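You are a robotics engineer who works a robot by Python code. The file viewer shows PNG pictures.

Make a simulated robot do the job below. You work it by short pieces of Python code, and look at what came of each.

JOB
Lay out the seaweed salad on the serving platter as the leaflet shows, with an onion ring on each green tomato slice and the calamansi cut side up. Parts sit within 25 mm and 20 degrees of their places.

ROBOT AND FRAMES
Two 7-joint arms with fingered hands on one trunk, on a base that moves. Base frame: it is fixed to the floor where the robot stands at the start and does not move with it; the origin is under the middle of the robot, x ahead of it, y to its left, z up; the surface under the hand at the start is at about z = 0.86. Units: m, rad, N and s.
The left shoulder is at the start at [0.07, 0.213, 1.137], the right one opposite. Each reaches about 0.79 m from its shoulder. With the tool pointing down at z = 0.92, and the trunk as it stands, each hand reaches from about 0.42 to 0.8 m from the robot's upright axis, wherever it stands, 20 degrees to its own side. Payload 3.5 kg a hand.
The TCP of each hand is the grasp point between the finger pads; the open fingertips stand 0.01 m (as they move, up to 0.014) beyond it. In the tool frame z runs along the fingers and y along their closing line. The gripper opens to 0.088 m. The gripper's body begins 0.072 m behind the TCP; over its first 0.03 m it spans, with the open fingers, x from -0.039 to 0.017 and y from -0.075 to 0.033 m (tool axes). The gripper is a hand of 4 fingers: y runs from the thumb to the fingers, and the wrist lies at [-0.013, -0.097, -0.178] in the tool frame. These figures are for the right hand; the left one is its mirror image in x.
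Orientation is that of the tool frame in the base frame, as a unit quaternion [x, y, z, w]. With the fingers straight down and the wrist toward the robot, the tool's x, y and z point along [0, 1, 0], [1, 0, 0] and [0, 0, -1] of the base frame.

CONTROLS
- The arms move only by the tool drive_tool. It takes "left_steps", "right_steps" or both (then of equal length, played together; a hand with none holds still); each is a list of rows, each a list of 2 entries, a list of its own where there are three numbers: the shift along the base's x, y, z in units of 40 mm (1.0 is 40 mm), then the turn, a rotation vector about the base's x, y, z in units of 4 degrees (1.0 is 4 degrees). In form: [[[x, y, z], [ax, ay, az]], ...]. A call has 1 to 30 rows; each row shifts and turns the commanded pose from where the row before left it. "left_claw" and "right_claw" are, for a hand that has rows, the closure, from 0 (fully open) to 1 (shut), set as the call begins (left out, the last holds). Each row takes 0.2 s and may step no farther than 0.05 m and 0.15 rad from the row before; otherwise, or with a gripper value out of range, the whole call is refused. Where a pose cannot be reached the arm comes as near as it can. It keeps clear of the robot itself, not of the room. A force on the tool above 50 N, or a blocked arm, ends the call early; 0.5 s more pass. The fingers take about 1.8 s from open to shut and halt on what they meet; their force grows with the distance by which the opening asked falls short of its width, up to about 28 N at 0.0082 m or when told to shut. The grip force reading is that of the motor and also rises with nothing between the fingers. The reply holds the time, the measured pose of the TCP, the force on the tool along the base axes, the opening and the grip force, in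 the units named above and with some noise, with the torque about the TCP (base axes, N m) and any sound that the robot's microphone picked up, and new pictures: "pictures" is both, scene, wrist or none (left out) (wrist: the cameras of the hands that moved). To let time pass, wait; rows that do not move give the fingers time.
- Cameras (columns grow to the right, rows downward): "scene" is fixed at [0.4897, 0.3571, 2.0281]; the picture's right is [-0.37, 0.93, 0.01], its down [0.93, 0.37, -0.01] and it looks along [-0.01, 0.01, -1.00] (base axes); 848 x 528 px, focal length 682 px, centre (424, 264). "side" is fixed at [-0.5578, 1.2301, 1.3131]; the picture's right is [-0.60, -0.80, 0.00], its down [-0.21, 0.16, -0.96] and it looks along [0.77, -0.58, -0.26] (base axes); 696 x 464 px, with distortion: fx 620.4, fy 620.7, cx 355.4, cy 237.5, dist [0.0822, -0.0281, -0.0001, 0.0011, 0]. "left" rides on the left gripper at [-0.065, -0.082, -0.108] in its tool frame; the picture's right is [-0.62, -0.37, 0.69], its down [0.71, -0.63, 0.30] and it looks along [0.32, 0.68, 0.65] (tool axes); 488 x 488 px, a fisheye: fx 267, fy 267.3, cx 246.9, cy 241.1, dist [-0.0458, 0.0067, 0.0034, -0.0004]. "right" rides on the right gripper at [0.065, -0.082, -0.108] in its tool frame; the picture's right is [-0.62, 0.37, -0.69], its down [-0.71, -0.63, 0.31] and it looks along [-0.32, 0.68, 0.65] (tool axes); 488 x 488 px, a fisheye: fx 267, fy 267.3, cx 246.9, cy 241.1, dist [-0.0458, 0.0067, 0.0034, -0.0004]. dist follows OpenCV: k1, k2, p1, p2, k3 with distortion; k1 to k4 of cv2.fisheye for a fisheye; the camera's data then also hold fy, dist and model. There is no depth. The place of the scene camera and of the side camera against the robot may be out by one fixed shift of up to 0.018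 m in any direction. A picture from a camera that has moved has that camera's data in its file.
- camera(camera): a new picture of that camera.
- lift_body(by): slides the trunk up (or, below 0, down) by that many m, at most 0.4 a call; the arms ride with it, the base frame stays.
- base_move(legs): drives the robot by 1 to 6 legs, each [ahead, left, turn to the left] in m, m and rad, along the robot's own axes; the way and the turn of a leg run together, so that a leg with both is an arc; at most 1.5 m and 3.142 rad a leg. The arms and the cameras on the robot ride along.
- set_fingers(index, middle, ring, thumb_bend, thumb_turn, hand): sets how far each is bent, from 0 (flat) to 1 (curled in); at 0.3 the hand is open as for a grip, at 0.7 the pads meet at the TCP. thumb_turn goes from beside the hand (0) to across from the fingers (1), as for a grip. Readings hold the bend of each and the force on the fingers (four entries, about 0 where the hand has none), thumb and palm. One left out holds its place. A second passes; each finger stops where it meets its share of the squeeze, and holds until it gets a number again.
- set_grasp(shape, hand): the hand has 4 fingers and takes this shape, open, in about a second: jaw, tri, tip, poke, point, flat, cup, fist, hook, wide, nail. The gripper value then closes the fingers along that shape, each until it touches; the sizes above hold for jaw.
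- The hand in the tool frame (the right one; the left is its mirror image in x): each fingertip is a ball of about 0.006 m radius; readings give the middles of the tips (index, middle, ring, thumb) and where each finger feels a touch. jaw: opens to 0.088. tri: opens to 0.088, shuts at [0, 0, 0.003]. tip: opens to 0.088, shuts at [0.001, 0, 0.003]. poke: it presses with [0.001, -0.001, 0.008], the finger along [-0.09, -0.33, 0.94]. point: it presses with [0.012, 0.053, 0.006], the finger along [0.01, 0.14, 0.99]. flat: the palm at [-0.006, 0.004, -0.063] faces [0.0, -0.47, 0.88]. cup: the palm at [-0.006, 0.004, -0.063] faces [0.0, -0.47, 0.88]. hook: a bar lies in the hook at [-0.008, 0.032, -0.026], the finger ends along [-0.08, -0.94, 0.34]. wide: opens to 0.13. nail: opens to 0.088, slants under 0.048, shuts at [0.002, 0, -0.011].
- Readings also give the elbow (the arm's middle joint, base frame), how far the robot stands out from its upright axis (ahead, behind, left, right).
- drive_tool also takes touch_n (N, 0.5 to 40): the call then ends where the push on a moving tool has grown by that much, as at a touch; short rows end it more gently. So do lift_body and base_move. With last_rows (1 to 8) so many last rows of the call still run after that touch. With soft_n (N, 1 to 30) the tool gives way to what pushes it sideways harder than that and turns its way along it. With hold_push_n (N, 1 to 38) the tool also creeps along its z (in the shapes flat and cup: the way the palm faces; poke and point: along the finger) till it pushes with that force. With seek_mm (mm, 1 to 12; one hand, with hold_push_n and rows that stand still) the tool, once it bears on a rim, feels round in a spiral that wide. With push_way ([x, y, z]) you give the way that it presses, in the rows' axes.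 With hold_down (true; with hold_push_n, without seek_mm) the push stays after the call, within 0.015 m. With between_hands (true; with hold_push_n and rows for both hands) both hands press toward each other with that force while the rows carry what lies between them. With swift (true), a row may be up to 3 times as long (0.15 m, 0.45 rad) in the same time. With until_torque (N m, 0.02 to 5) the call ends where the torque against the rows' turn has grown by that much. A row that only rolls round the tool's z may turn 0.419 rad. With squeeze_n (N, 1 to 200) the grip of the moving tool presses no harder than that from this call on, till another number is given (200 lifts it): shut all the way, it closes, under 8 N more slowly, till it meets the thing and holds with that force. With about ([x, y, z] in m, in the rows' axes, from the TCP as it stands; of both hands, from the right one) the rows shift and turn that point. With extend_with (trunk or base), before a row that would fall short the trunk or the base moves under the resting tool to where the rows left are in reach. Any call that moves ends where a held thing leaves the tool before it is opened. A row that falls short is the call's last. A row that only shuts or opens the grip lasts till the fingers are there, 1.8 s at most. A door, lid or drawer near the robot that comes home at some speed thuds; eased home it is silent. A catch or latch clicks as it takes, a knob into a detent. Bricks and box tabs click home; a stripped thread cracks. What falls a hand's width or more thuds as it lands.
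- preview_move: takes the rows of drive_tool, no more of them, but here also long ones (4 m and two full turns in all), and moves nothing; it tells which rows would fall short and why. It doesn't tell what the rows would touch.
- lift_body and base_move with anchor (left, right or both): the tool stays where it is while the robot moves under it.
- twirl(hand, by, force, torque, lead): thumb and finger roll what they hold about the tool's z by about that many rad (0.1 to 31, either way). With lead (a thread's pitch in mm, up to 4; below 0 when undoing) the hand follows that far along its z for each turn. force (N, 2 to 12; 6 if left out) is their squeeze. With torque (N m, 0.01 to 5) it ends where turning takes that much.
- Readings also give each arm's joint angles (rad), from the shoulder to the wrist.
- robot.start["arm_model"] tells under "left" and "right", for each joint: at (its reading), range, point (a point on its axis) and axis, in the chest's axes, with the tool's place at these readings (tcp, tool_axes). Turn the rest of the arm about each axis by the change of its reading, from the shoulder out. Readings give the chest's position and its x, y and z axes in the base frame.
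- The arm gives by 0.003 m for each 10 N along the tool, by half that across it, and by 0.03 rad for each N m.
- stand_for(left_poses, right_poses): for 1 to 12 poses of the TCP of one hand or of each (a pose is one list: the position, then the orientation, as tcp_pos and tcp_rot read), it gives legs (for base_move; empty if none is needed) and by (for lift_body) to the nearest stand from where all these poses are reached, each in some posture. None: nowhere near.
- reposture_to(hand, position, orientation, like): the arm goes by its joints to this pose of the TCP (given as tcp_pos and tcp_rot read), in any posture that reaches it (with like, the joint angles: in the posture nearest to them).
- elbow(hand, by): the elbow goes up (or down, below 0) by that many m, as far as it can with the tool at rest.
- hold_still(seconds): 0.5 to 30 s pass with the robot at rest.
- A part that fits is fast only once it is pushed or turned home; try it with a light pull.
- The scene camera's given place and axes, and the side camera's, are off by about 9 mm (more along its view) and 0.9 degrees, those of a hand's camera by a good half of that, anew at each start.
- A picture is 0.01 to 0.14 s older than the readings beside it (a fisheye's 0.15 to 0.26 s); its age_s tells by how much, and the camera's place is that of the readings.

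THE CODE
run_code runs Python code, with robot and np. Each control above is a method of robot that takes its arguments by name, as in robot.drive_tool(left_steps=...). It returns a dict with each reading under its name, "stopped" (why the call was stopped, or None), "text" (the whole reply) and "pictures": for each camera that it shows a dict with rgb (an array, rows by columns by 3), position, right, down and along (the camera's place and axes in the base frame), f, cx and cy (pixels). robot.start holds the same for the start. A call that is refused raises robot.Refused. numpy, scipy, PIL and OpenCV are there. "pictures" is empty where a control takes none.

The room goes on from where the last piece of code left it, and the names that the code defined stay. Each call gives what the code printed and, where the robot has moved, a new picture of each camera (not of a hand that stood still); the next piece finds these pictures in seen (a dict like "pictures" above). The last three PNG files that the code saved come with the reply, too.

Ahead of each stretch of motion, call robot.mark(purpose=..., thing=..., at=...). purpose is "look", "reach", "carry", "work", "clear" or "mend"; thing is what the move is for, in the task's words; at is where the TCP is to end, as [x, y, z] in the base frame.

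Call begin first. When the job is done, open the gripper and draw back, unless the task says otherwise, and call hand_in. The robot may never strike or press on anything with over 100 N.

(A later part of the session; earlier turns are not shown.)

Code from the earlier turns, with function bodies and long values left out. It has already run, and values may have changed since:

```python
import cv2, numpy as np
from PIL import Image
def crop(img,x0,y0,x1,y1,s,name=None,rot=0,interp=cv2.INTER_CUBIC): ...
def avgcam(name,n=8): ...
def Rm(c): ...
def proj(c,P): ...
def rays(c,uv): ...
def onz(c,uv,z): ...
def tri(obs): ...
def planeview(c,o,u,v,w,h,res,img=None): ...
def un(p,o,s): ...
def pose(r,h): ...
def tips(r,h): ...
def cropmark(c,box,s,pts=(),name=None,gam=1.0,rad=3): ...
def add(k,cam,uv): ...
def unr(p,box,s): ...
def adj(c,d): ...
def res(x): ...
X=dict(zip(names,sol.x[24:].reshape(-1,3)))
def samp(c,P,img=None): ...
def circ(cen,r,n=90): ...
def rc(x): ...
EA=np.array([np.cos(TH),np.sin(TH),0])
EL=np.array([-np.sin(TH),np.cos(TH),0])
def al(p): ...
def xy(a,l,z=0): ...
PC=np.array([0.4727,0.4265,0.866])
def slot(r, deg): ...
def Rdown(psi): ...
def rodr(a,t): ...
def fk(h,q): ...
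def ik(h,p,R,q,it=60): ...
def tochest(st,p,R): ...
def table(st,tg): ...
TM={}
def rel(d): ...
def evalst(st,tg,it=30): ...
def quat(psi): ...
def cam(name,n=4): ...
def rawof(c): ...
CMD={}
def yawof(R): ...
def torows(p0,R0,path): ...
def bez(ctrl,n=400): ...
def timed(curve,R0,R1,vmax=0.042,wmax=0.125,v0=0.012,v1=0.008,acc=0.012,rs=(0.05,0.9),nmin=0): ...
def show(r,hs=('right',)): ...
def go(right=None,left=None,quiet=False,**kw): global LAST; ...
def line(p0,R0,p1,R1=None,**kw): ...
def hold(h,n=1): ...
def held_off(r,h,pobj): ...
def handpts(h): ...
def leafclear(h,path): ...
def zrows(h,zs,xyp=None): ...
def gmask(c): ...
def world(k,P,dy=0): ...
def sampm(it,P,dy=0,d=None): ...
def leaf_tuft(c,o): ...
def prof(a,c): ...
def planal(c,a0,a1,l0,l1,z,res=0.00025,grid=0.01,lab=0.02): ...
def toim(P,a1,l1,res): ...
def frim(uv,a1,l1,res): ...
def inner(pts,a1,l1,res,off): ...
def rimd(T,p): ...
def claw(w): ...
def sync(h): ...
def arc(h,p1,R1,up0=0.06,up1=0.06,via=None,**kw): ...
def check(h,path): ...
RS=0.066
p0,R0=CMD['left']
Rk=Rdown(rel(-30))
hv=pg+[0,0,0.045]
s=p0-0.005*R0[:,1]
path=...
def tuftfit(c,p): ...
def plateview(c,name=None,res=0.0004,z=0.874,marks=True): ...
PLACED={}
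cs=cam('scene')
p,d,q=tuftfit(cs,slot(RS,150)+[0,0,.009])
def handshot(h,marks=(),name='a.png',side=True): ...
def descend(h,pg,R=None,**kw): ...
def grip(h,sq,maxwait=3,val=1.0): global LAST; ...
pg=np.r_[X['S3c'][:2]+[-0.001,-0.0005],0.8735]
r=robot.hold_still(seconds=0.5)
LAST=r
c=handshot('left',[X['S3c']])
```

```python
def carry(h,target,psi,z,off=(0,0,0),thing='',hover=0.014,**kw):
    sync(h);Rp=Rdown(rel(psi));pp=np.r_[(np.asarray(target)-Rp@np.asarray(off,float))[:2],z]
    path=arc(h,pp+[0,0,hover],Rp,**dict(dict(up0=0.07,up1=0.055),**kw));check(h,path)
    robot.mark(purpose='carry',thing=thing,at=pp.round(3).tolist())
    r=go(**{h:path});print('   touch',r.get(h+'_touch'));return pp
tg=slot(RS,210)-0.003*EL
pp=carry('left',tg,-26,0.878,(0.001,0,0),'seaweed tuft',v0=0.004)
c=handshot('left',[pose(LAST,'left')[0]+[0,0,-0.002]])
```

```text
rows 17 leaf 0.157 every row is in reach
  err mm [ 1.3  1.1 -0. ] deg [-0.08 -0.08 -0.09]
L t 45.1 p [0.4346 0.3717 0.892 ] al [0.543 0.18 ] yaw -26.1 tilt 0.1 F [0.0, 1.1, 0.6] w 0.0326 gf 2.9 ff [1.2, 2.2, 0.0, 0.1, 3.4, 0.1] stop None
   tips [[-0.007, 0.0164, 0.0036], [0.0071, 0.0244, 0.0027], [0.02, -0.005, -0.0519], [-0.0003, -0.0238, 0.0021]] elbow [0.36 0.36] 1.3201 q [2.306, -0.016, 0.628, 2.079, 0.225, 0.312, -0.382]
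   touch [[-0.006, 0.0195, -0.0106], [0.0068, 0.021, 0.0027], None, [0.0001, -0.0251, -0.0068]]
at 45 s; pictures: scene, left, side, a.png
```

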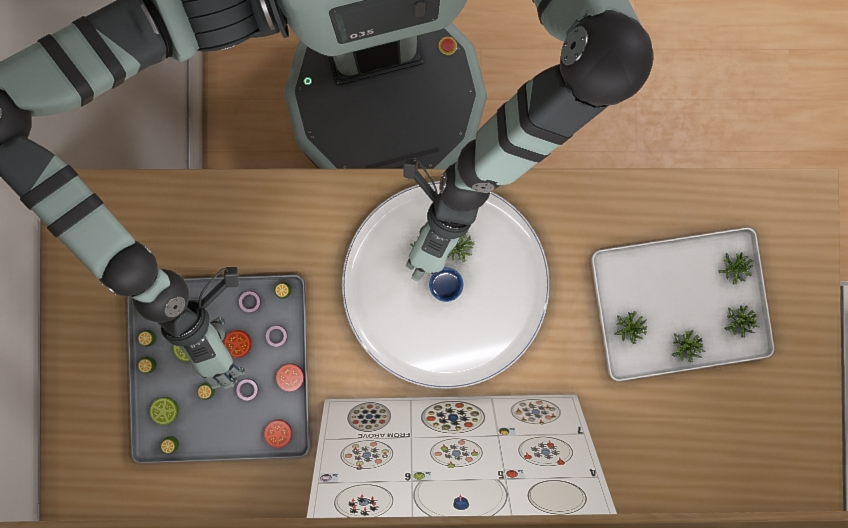

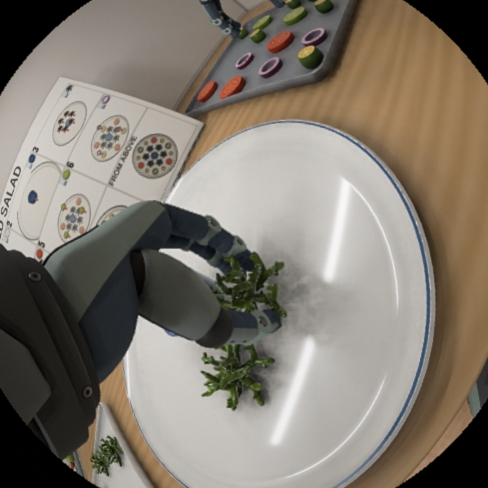

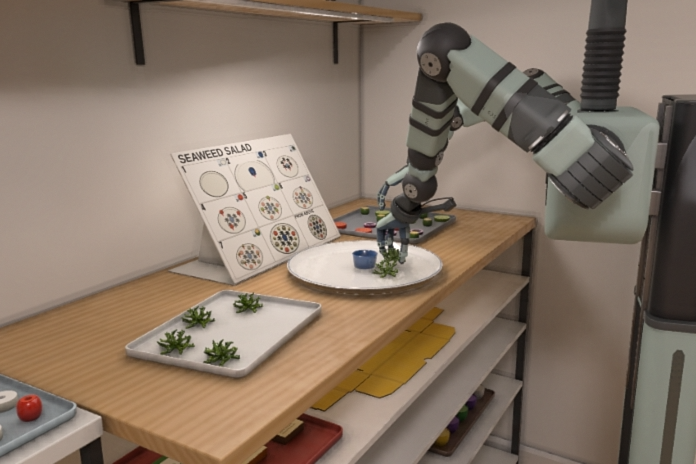

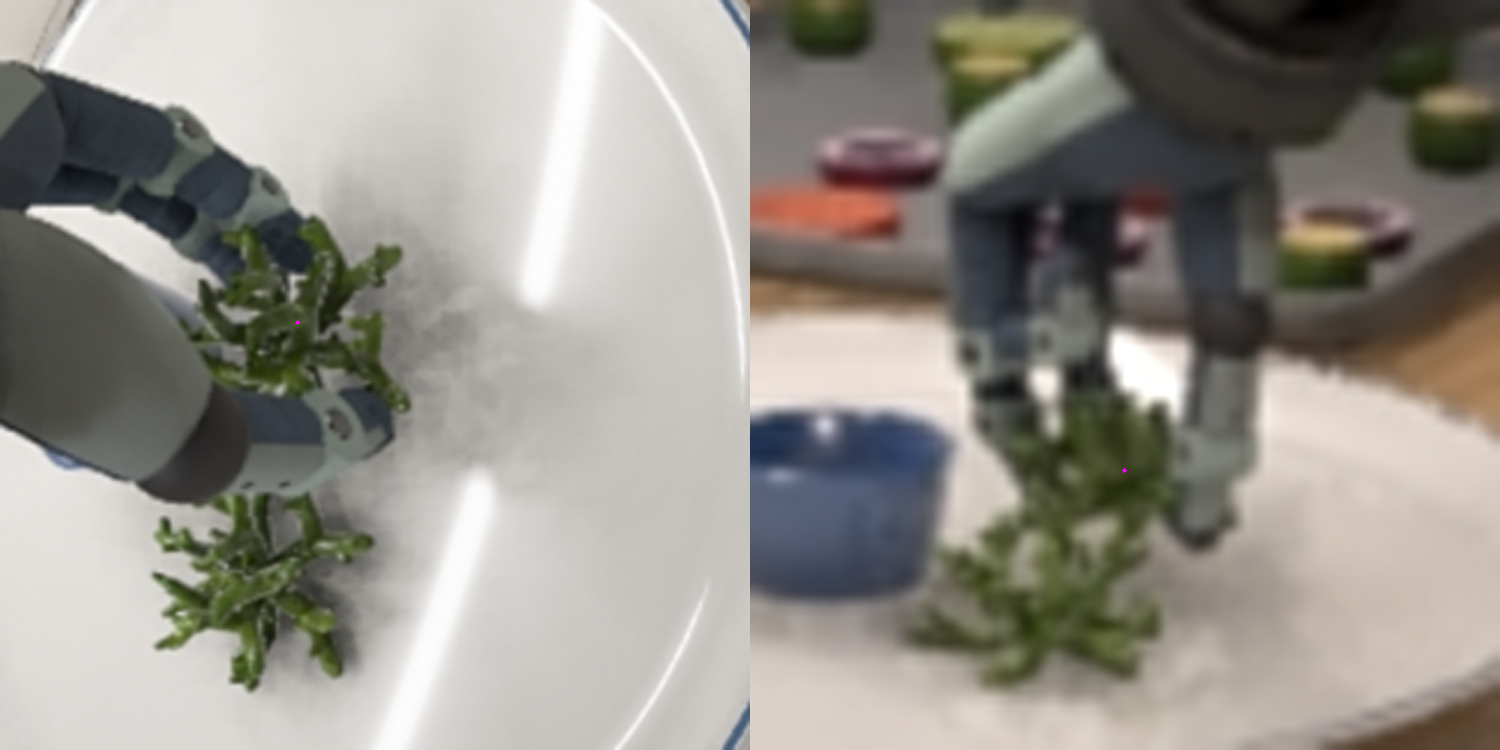

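```python
def lower(h,pp,over=0.003,tn=2.5):
    p=pose(LAST,h)[0];CMD[h][0]=p;zs=[];z=p[2]
    while z>pp[2]-over+1e-4:
        z=max(pp[2]-over,z-(0.0045 if z-pp[2]>0.007 else 0.0025));zs.append(z)
    r=go(**{h:zrows(h,zs,pp)},touch_n=tn,quiet=True);p=pose(r,h)[0]
    print('lowered',p.round(4),'dxy',((p-pp)*1000).round(1),'F',r[h+'_contact_force'],'ff',r[h+'_finger forces'],'w',r[h+'_grip_width'],(r['stopped'] or 'no touch')[:20]);return r
def release(h,w,thing):
    robot.mark(purpose='clear',thing=thing,at=(pose(LAST,h)[0]+[0,0,.05]).round(3).tolist())
    r=go(**{h:hold(h),h+'_claw':claw(w)},quiet=True);print('released w',r[h+'_grip_width'],'ff',r[h+'_finger forces'],pose(r,h)[0]);return r
def reach(h,pg,psi,thing,hover=0.04,**kw):
    sync(h);pg=np.asarray(pg,float)
    gk={k:kw.pop(k) for k in list(kw) if k.endswith('_claw')}
    path=arc(h,pg+[0,0,hover],Rdown(rel(psi)),**dict(dict(up0=0.085,up1=0.04,v0=0.008),**kw));check(h,path)
    robot.mark(purpose='reach',thing=thing,at=pg.round(3).tolist())
    return go(**{h:path},**gk)
def tuftpos(c,p):
    p=np.r_[p[:2],0.876]
    for it in range(3):
        im=planeview(c,p+0.04*EA+0.04*EL,-EL,-EA,.08,.08,0.00025)
        m=((im[...,2].astype(int)<0.72*im[...,1])&(im[...,0]<im[...,1]+3)).astype(np.float32)
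        yy,xx=np.mgrid[:320,:320];m*=np.hypot(xx-160,yy-160)<118
        p=p+(159.5-(m*yy).sum()/m.sum())*0.00025*EA+(159.5-(m*xx).sum()/m.sum())*0.00025*EL
    return p
lower('left',pp);release('left',0.062,'seaweed tuft')
handshot('left',[tg+[0,0,.009]],'b.png')
pg=np.r_[X['S2c'][:2]+[0,0],0.875]
reach('left',pg,-42,'seaweed tuft',hover=0.045)
cs=cam('scene');plateview(cs,'a.png')
for d in (150,210): p=tuftpos(cs,PLACED.get('s%d'%d,slot(RS,d)));PLACED['s%d'%d]=p;print(d,((al(p)-al(slot(.0653,d)))*1000).round(1))
handshot('left',[X['S2c']],'c.png',side=False);
```

```text
lowered [0.4333 0.3697 0.8776] dxy [-0.  -0.9 -0.4] F [-0.7, 0.0, 0.7] ff [1.2, 2.6, 0.0, 0.1, 3.7, 0.0] w 0.0326 stopped in row 6 (le
released w 0.0614 ff [0.0, 0.0, 0.0, 0.1, 0.0, 0.0] [0.4333 0.3696 0.8777]
rows 15 leaf 0.105 every row is in reach
  err mm [-0.6 -0.5 -0.2] deg [ 0.16 -0.03  0.17]
L t 52.4 p [0.4253 0.7397 0.9198] al [0.673 0.524] yaw -41.8 tilt 0.2 F [-1.0, 0.2, 0.4] w 0.0607 gf 0.1 ff [0.0, 0.1, 0.1, 0.0, 0.0, 0.0] stop None
   tips [[-0.007, 0.0364, 0.0032], [0.0069, 0.036, 0.0034], [0.0212, -0.0068, -0.047], [-0.0007, -0.0385, 0.0027]] elbow [0.34 0.51] 1.2035 q [1.936, 0.49, 0.323, 0.911, -0.237, -0.852, -1.168]
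150 [ -8.6 -12.5]
210 [-4.5  1.2]
at 52 s; pictures: scene, left, side, b.png, a.png, c.png
```

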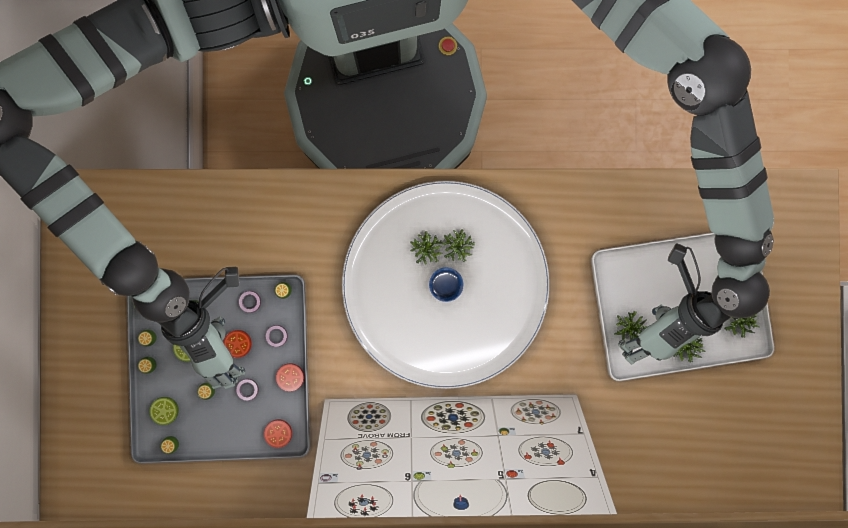

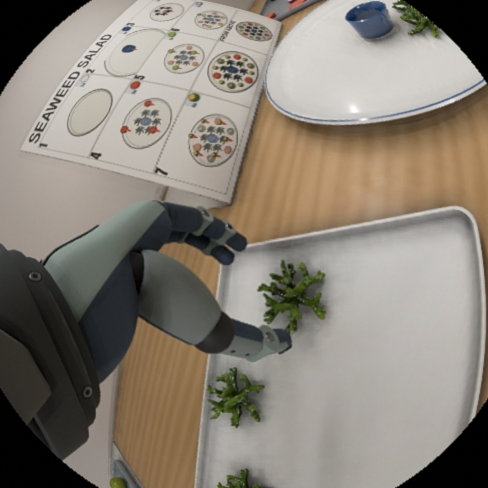

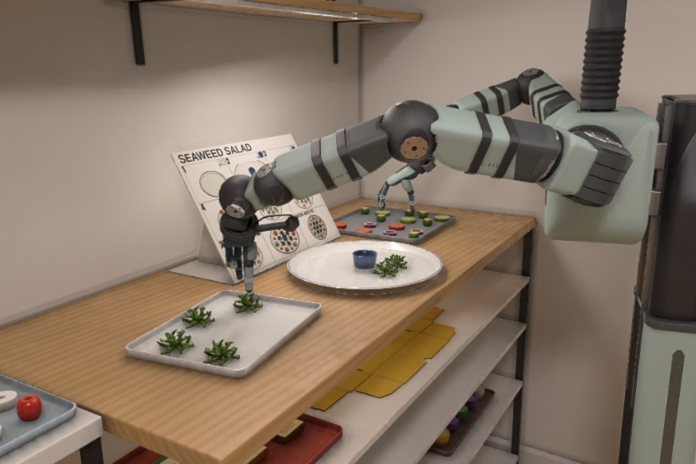

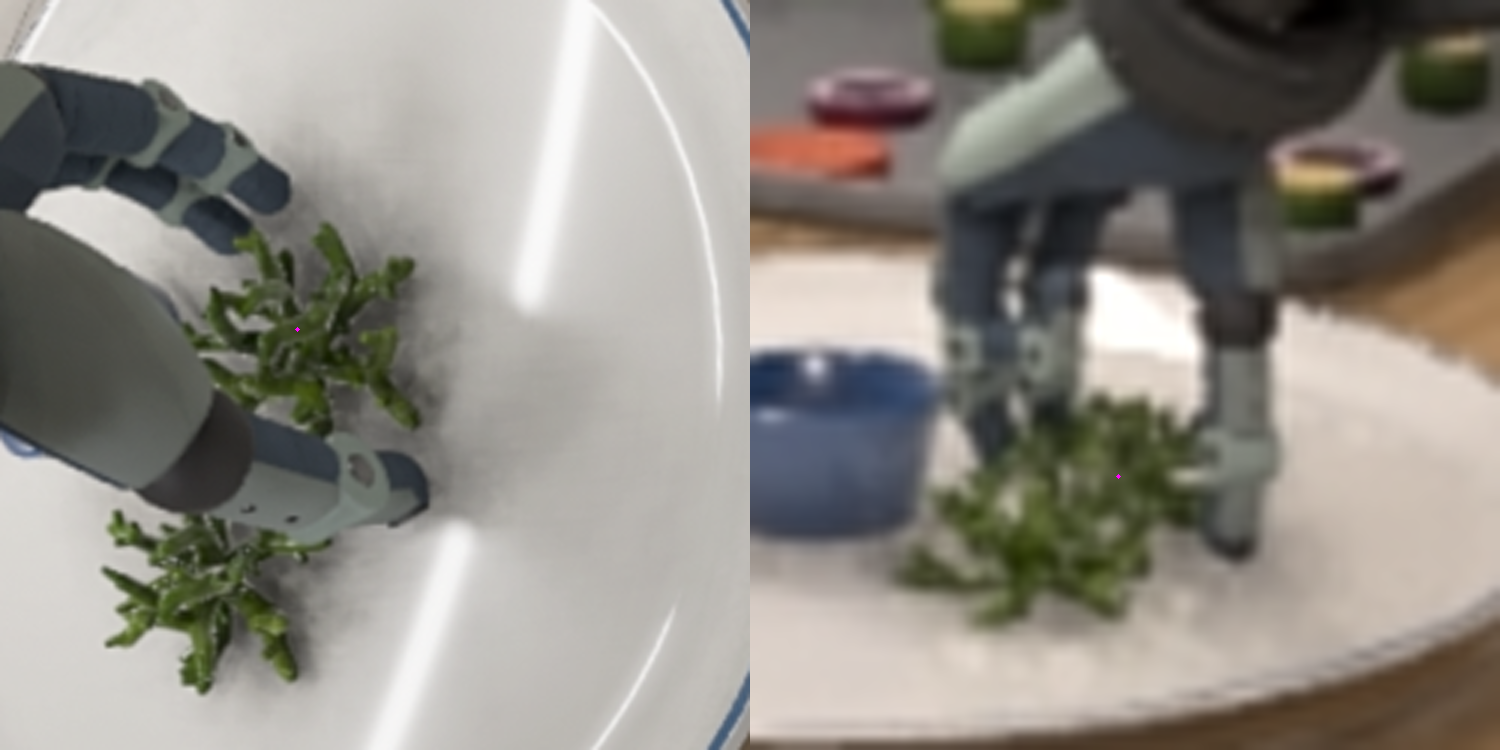

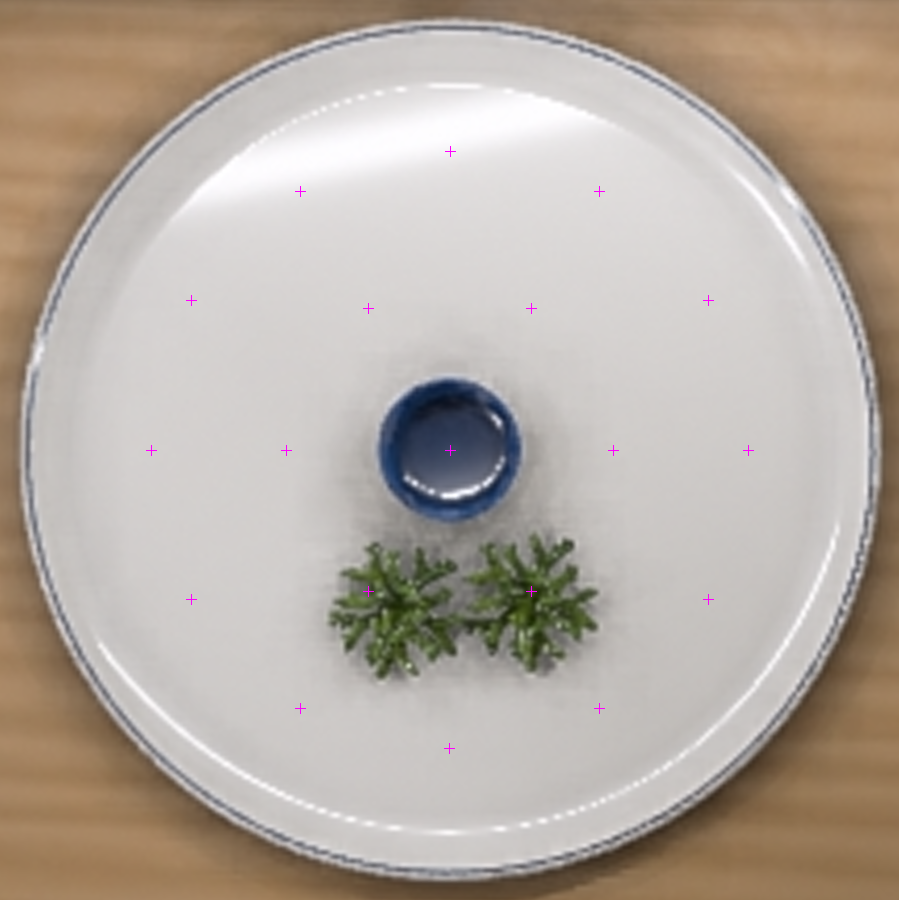

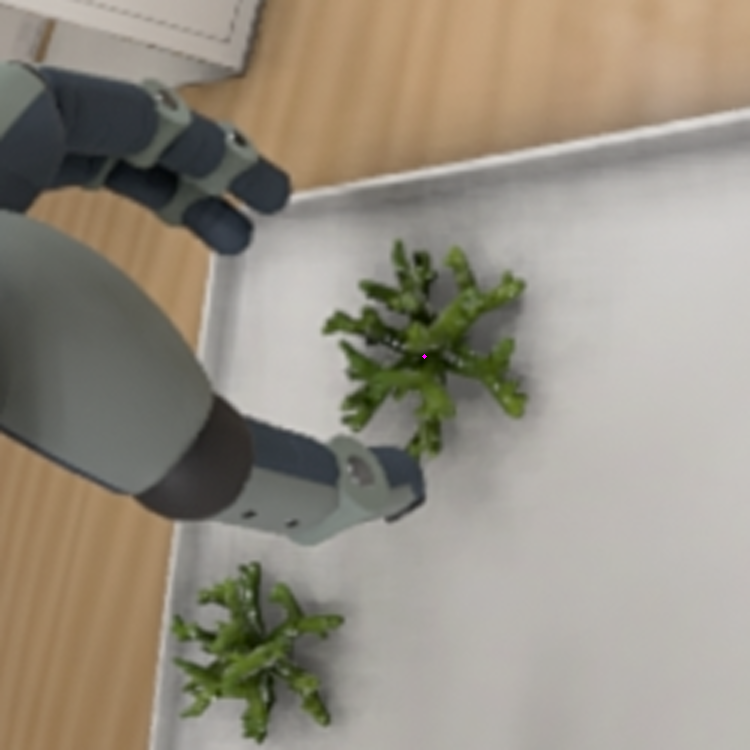

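```python
def grip(h,sq,maxwait=4,val=1.0):
    global LAST
    r=go(**{h:hold(h),h+'_claw':val},squeeze_n=sq,quiet=True)
    for i in range(maxwait):
        f=r[h+'_finger forces']
        if f[4]>0.4*sq and sum(f[:3])>0.4*sq and r[h+'_grasp_force']>0.5*sq: break
        r=robot.hold_still(seconds=0.5);LAST=r
    show(r,[h]);print('   waits',i,'touch',r.get(h+'_touch'));return r
def held(h,wmin,wmax):
    f=LAST[h+'_finger forces'];return wmin<LAST[h+'_grip_width']<wmax and f[4]>0.8 and sum(f[:3])>0.8
descend('left',pg)
grip('left',3.5)
handshot('left',[X['S2c']],'b.png')
assert held('left',0.015,0.056)
tg=slot(RS,90)
pp=carry('left',tg,-16,0.878,(-0.002,-0.003,0),'seaweed tuft',v0=0.004)
c=handshot('left',[pose(LAST,'left')[0]+[0,0,-0.002]])
```

```text
err mm [-0.3  1.2  0.8] deg [0.09 0.07 0.17]
L t 53.7 p [0.4256 0.7414 0.8758] al [0.674 0.526] yaw -41.8 tilt 0.1 F [0.3, 0.8, 0.4] w 0.0607 gf 0.0 ff [0.0, 0.0, 0.0, 0.0, 0.0, 0.0] stop None
   tips [[-0.007, 0.0364, 0.0032], [0.0069, 0.036, 0.0034], [0.0212, -0.0068, -0.047], [-0.0007, -0.0385, 0.0027]] elbow [0.35 0.51] 1.1745 q [1.817, 0.485, 0.346, 0.852, -0.267, -0.812, -1.185]
L t 56.2 p [0.4255 0.7413 0.8762] al [0.674 0.526] yaw -41.8 tilt 0.2 F [-0.1, -0.9, -0.2] w 0.0279 gf 3.9 ff [0.6, 2.4, 0.0, 0.1, 3.0, 0.1] stop None
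   tips [[-0.0078, 0.0229, 0.0033], [0.0074, 0.0103, 0.0043], [0.0212, -0.0068, -0.047], [-0.0003, -0.0256, 0.0023]] elbow [0.35 0.51] 1.1745 q [1.819, 0.485, 0.346, 0.853, -0.267, -0.812, -1.185]
   waits 2 touch [[-0.0043, 0.0203, 0.0025], [0.0048, 0.0196, -0.0068], None, [-0.0002, -0.0256, -0.0072]]
rows 13 leaf 0.093 every row is in reach
  err mm [-0.8  0.1 -1.7] deg [-0.09  0.24 -0.04]
L t 60.0 p [0.4497 0.49   0.8903] al [0.602 0.284] yaw -16.0 tilt 0.3 F [0.4, -0.4, -0.5] w 0.0244 gf 3.7 ff [1.1, 5.3, 0.0, 0.0, 4.3, 0.1] stop None
   tips [[-0.0079, 0.0206, 0.0042], [0.0069, 0.0082, 0.0031], [0.0209, -0.006, -0.0513], [0.0, -0.0245, 0.0024]] elbow [0.36 0.42] 1.3026 q [2.251, 0.176, 0.485, 1.909, 0.201, 0.182, -0.504]
   touch [[-0.0033, 0.0183, 0.0019], [0.0064, 0.0182, -0.0075], None, [0.0003, -0.0264, -0.0089]]
at 60 s; pictures: scene, left, side, b.png, a.png
```

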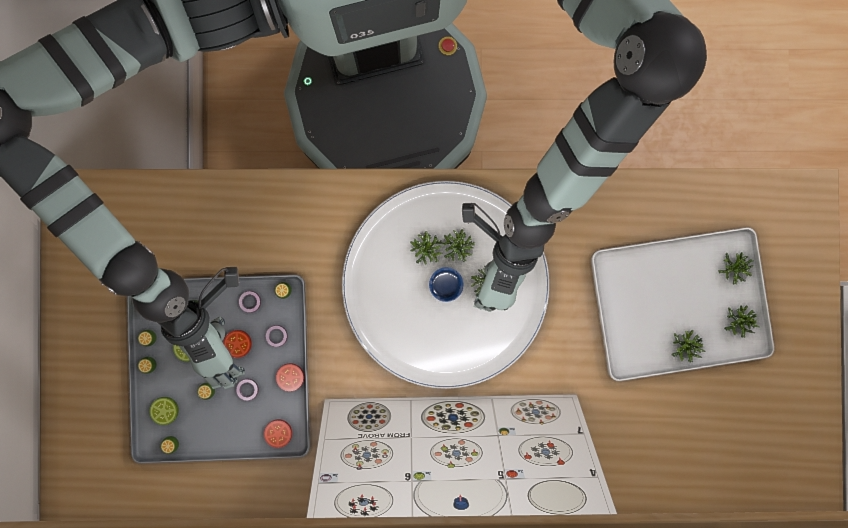

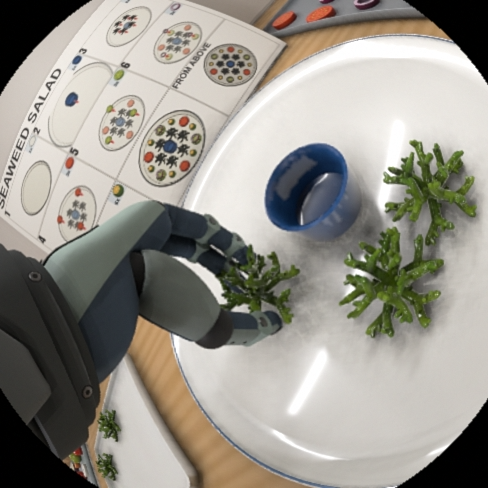

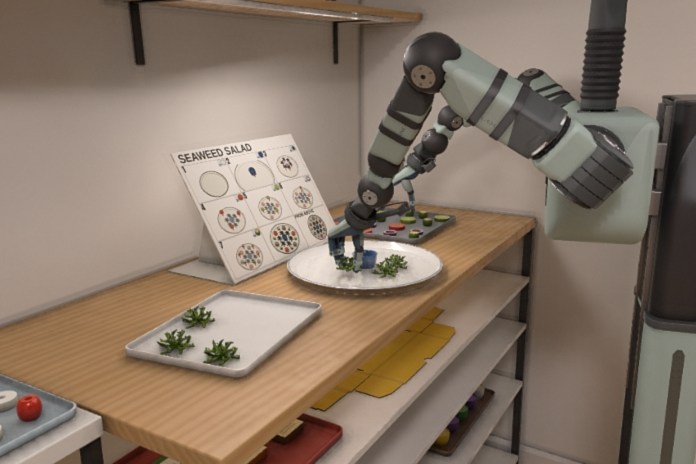

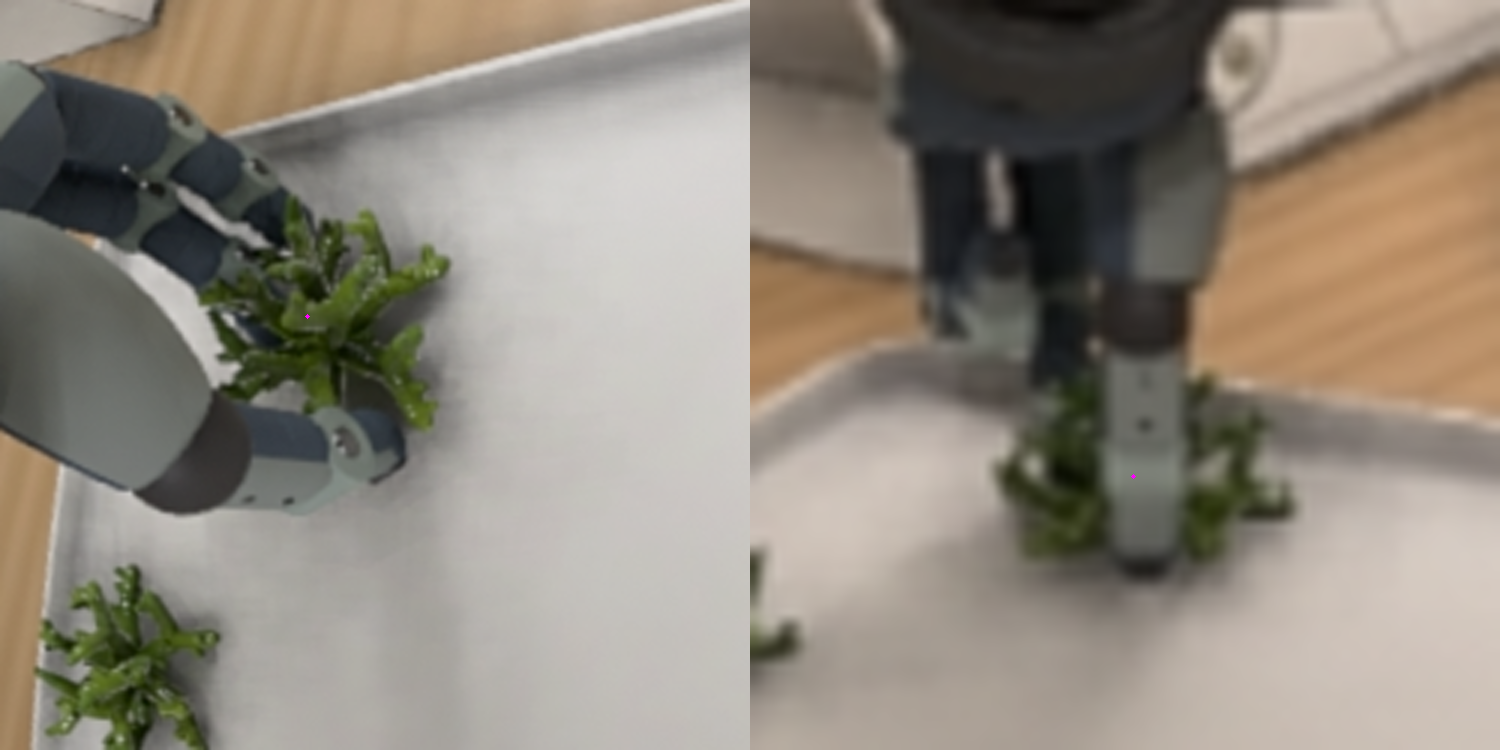

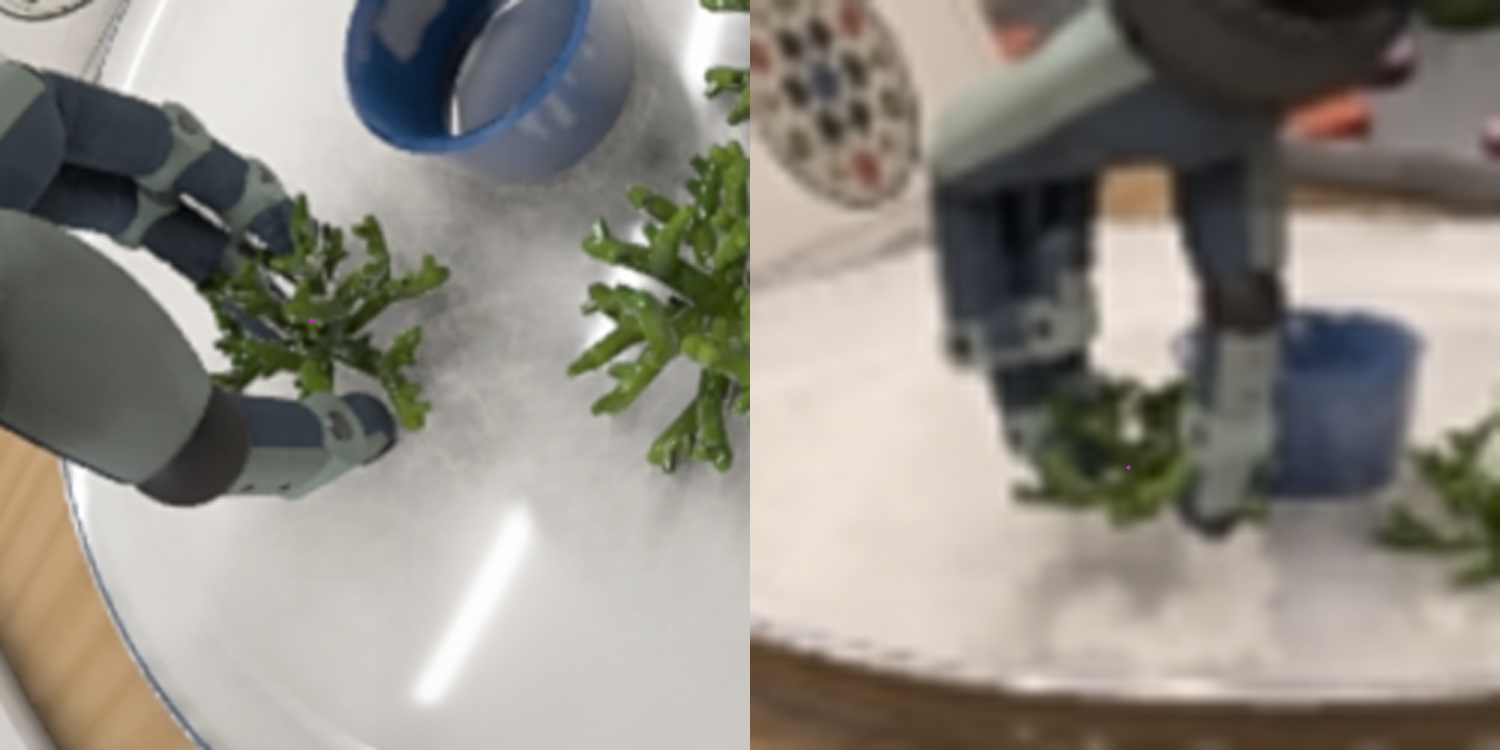

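```python
lower('left',pp);release('left',0.062,'seaweed tuft')
handshot('left',[tg+[0,0,.009]],'b.png')
print(LAST['left_finger forces'])
pg=np.r_[X['S6c'][:2]+[-0.001,-0.0005],0.875]
sync('left')
for psi in (0,5,10,15,20):
    path=arc('left',pg+[0,0,0.0],Rdown(rel(psi)),up0=0.085,up1=0.085);print(psi,robot.preview_move(left_steps=torows(*CMD['left'],path))['text'].split('\n')[0][:200])
for psi in (-20,-10,0):
    path=arc('left',np.r_[X['S4c'][:2],0.875],Rdown(rel(psi)),up0=0.085,up1=0.085);print('S4',psi,robot.preview_move(left_steps=torows(*CMD['left'],path))['text'].split('\n')[0][:200])
for psi in (-50,-40,-30):
    path=arc('left',np.r_[X['S5c'][:2],0.875],Rdown(rel(psi)),up0=0.085,up1=0.085);print('S5',psi,robot.preview_move(left_steps=torows(*CMD['left'],path))['text'].split('\n')[0][:200])
for d,psi in ((330,25),(330,35),(270,0),(270,20),(30,0)):
    path=arc('left',slot(RS,d)+[0,0,.012],Rdown(rel(psi)),up0=0.085,up1=0.085);print('slot',d,psi,robot.preview_move(left_steps=torows(*CMD['left'],path))['text'].split('\n')[0][:200])
```

```text
lowered [0.4517 0.4899 0.8809] dxy [ 1.2 -0.   2.9] F [0.1, -0.7, 1.3] ff [1.3, 5.9, 0.0, 0.0, 5.1, 0.0] w 0.0245 stopped in row 5 (le
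released w 0.0624 ff [0.1, 0.0, 0.1, 0.0, 0.0, 0.0] [0.4517 0.49   0.8805]
[0.1, 0.0, 0.1, 0.0, 0.0, 0.0]
0 left hand would fall short: row 15, 16 (row 15: the arm is stretched; short by 0.009 m and 0.0 rad; no clear posture reaches the last pose from here; it does with the base 0.1 m ahead and 0.0 to the l
5 left hand would fall short: row 17 (row 17: the arm is stretched; short by 0.006 m and 0.0 rad; the last pose is in reach with the trunk moved by -0.05 m; with extend_with the robot looks for a place 
10 every row is in reach
15 every row is in reach
20 every row is in reach
S4 -20 left hand would fall short: row 13, 14 (row 13: the arm is stretched; short by 0.015 m and 0.0 rad; no clear posture reaches the last pose from here; it does with the base 0.1 m ahead and 0.0 to the l
S4 -10 every row is in reach
S4 0 every row is in reach
S5 -50 left hand would fall short: row 14, 15, 17 (row 14: the arm is stretched; short by 0.015 m and 0.0 rad; no clear posture reaches the last pose from here; it does with the base 0.1 m ahead and 0.0 to t
S5 -40 left hand would fall short: row 15, 16 (row 15: the arm is stretched; short by 0.003 m and 0.0 rad; the last pose is in reach with the trunk moved by -0.05 m; with extend_with the robot looks for a pl
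S5 -30 every row is in reach
slot 330 25 every row is in reach
slot 330 35 every row is in reach
slot 270 0 every row is in reach
slot 270 20 every row is in reach
slot 30 0 every row is in reach
at 63 s; pictures: scene, left, side, b.png
```

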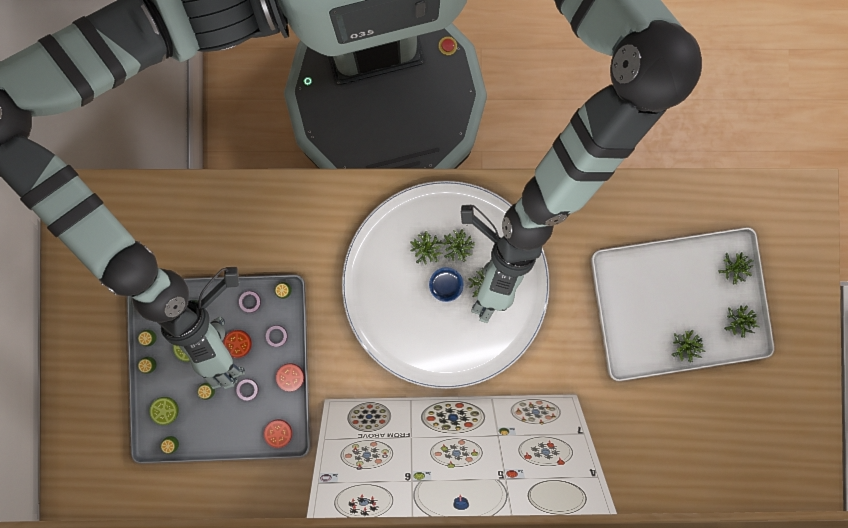

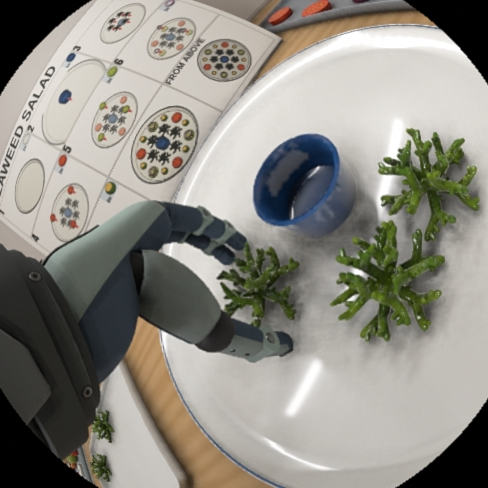

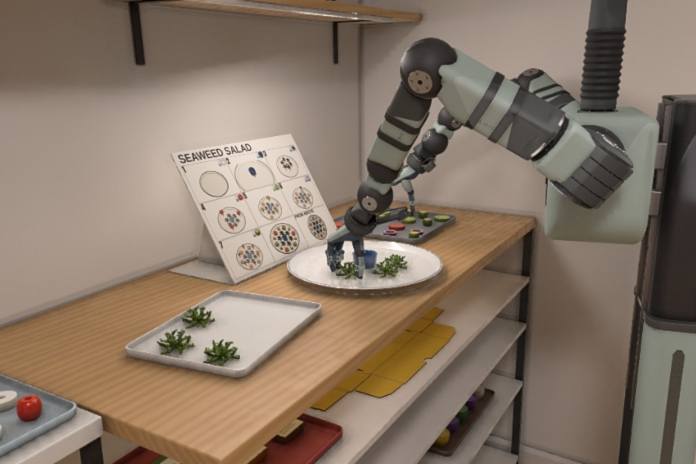

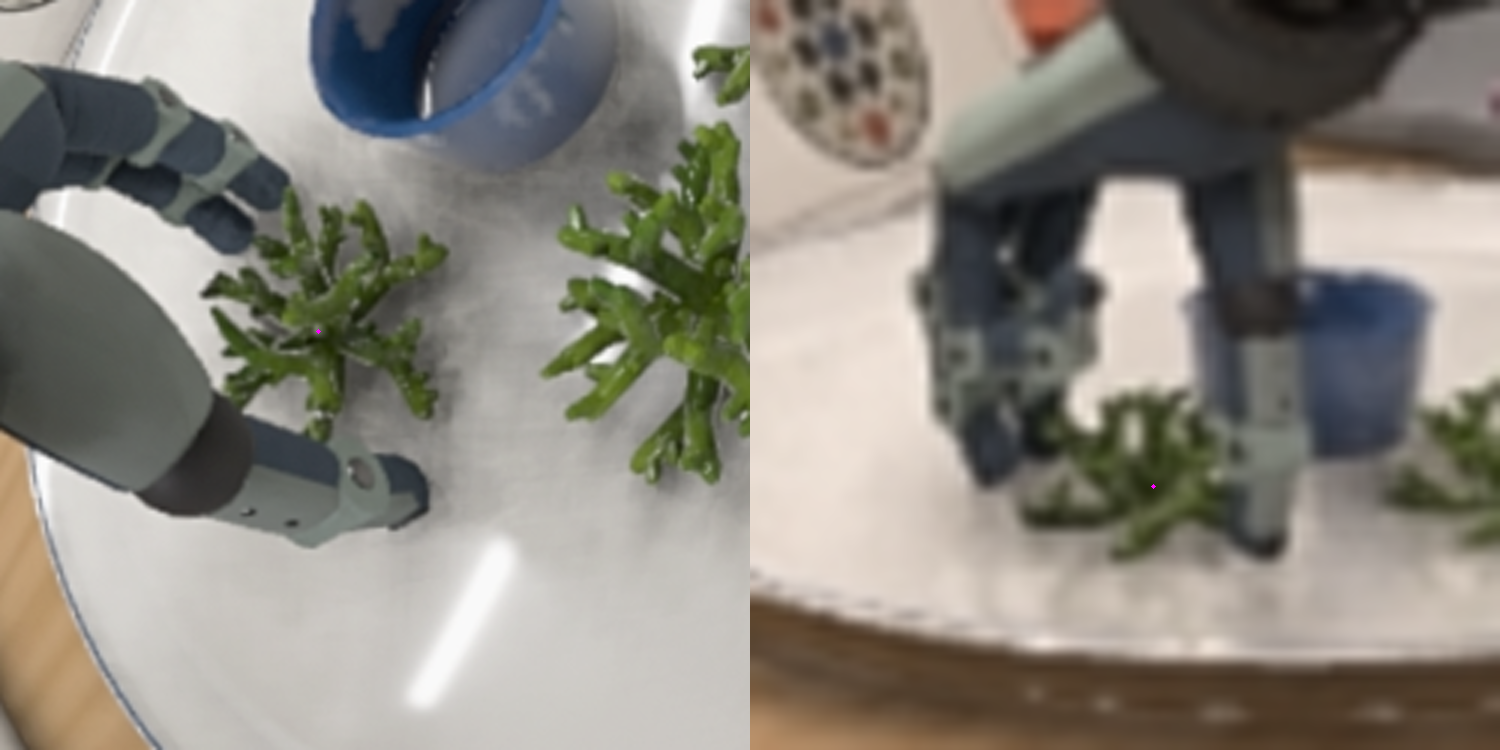

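```python
def platecheck(keys,name='a.png'):
    cs=cam('scene');plateview(cs,name)
    for d in keys: p=tuftpos(cs,PLACED.get('s%d'%d,slot(RS,d)));PLACED['s%d'%d]=p;print('tuft',d,((al(p)-al(slot(.0653,d)))*1000).round(1))
    return cs
reach('left',pg,15,'seaweed tuft',hover=0.045)
platecheck((90,150,210),'c.png')
descend('left',pg)
grip('left',3.5)
handshot('left',[X['S6c']],'b.png')
assert held('left',0.015,0.056)
tg=slot(RS,330)
pp=carry('left',tg,30,0.879,(-0.002,-0.002,0),'seaweed tuft',v0=0.004,up1=0.075)
c=handshot('left',[pose(LAST,'left')[0]+[0,0,-0.002]])
```

```text
rows 17 leaf 0.128 every row is in reach
  err mm [ 1.2 -0.9 -0.7] deg [ 0.15 -0.2  -0.07]
L t 67.9 p [0.3498 0.9091 0.9193] al [0.667 0.71 ] yaw 14.9 tilt 0.3 F [0.2, -0.8, -0.4] w 0.0623 gf 0.0 ff [0.1, 0.0, 0.0, 0.0, 0.0, 0.0] stop None
   tips [[-0.0075, 0.0377, 0.0029], [0.0067, 0.0368, 0.0046], [0.0206, -0.0051, -0.0471], [-0.0002, -0.0373, 0.0034]] elbow [0.34 0.53] 1.1822 q [1.857, 0.559, 0.22, 0.66, 0.031, -0.595, -0.599]
tuft 90 [-0.7 -2.3]
tuft 150 [ -8.6 -12.4]
tuft 210 [-4.7  1.3]
  err mm [-1.1 -0.  -1.1] deg [ 0.05 -0.15  0.08]
L t 69.3 p [0.3475 0.91   0.8739] al [0.666 0.711] yaw 15.1 tilt 0.2 F [-0.2, 1.3, 0.3] w 0.0623 gf 0.1 ff [0.1, 0.0, 0.0, 0.0, 0.1, 0.0] stop None
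   tips [[-0.0075, 0.0377, 0.0029], [0.0067, 0.0368, 0.0046], [0.0206, -0.0051, -0.0471], [-0.0002, -0.0373, 0.0034]] elbow [0.34 0.53] 1.1465 q [1.714, 0.557, 0.262, 0.564, -0.017, -0.574, -0.585]
L t 71.1 p [0.3472 0.9101 0.8739] al [0.665 0.711] yaw 15.1 tilt 0.2 F [0.2, 0.2, 0.1] w 0.032 gf 3.8 ff [1.5, 0.2, 0.0, 0.0, 1.7, 0.1] stop None
   tips [[-0.0074, 0.0144, 0.0041], [0.0079, 0.0211, 0.004], [0.0206, -0.0051, -0.0471], [-0.0004, -0.0302, 0.0035]] elbow [0.34 0.53] 1.1477 q [1.716, 0.559, 0.262, 0.567, -0.017, -0.572, -0.585]
   waits 1 touch [[-0.0049, 0.0176, -0.0081], None, None, [-0.001, -0.0289, -0.0068]]
rows 19 leaf 0.086 every row is in reach
  err mm [0.8 0.6 1.4] deg [ 0.22  0.29 -0.37]
L t 76.1 p [0.5385 0.4209 0.8944] al [0.658 0.186] yaw 29.6 tilt 0.4 F [0.8, 0.1, 0.3] w 0.0301 gf 3.5 ff [1.8, 2.8, 0.0, 0.0, 3.8, 0.0] stop None
   tips [[-0.0078, 0.014, 0.0026], [0.0082, 0.02, 0.0032], [0.0217, -0.0051, -0.0512], [0.001, -0.0261, 0.0014]] elbow [0.4  0.28] 1.2405 q [2.037, -0.312, 0.853, 1.344, 1.054, -0.009, 0.358]
   touch [[-0.0105, 0.014, -0.0024], [0.0083, 0.0184, 0.0052], None, [0.0001, -0.027, -0.0093]]
at 76 s; pictures: scene, left, side, c.png, b.png, a.png
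```

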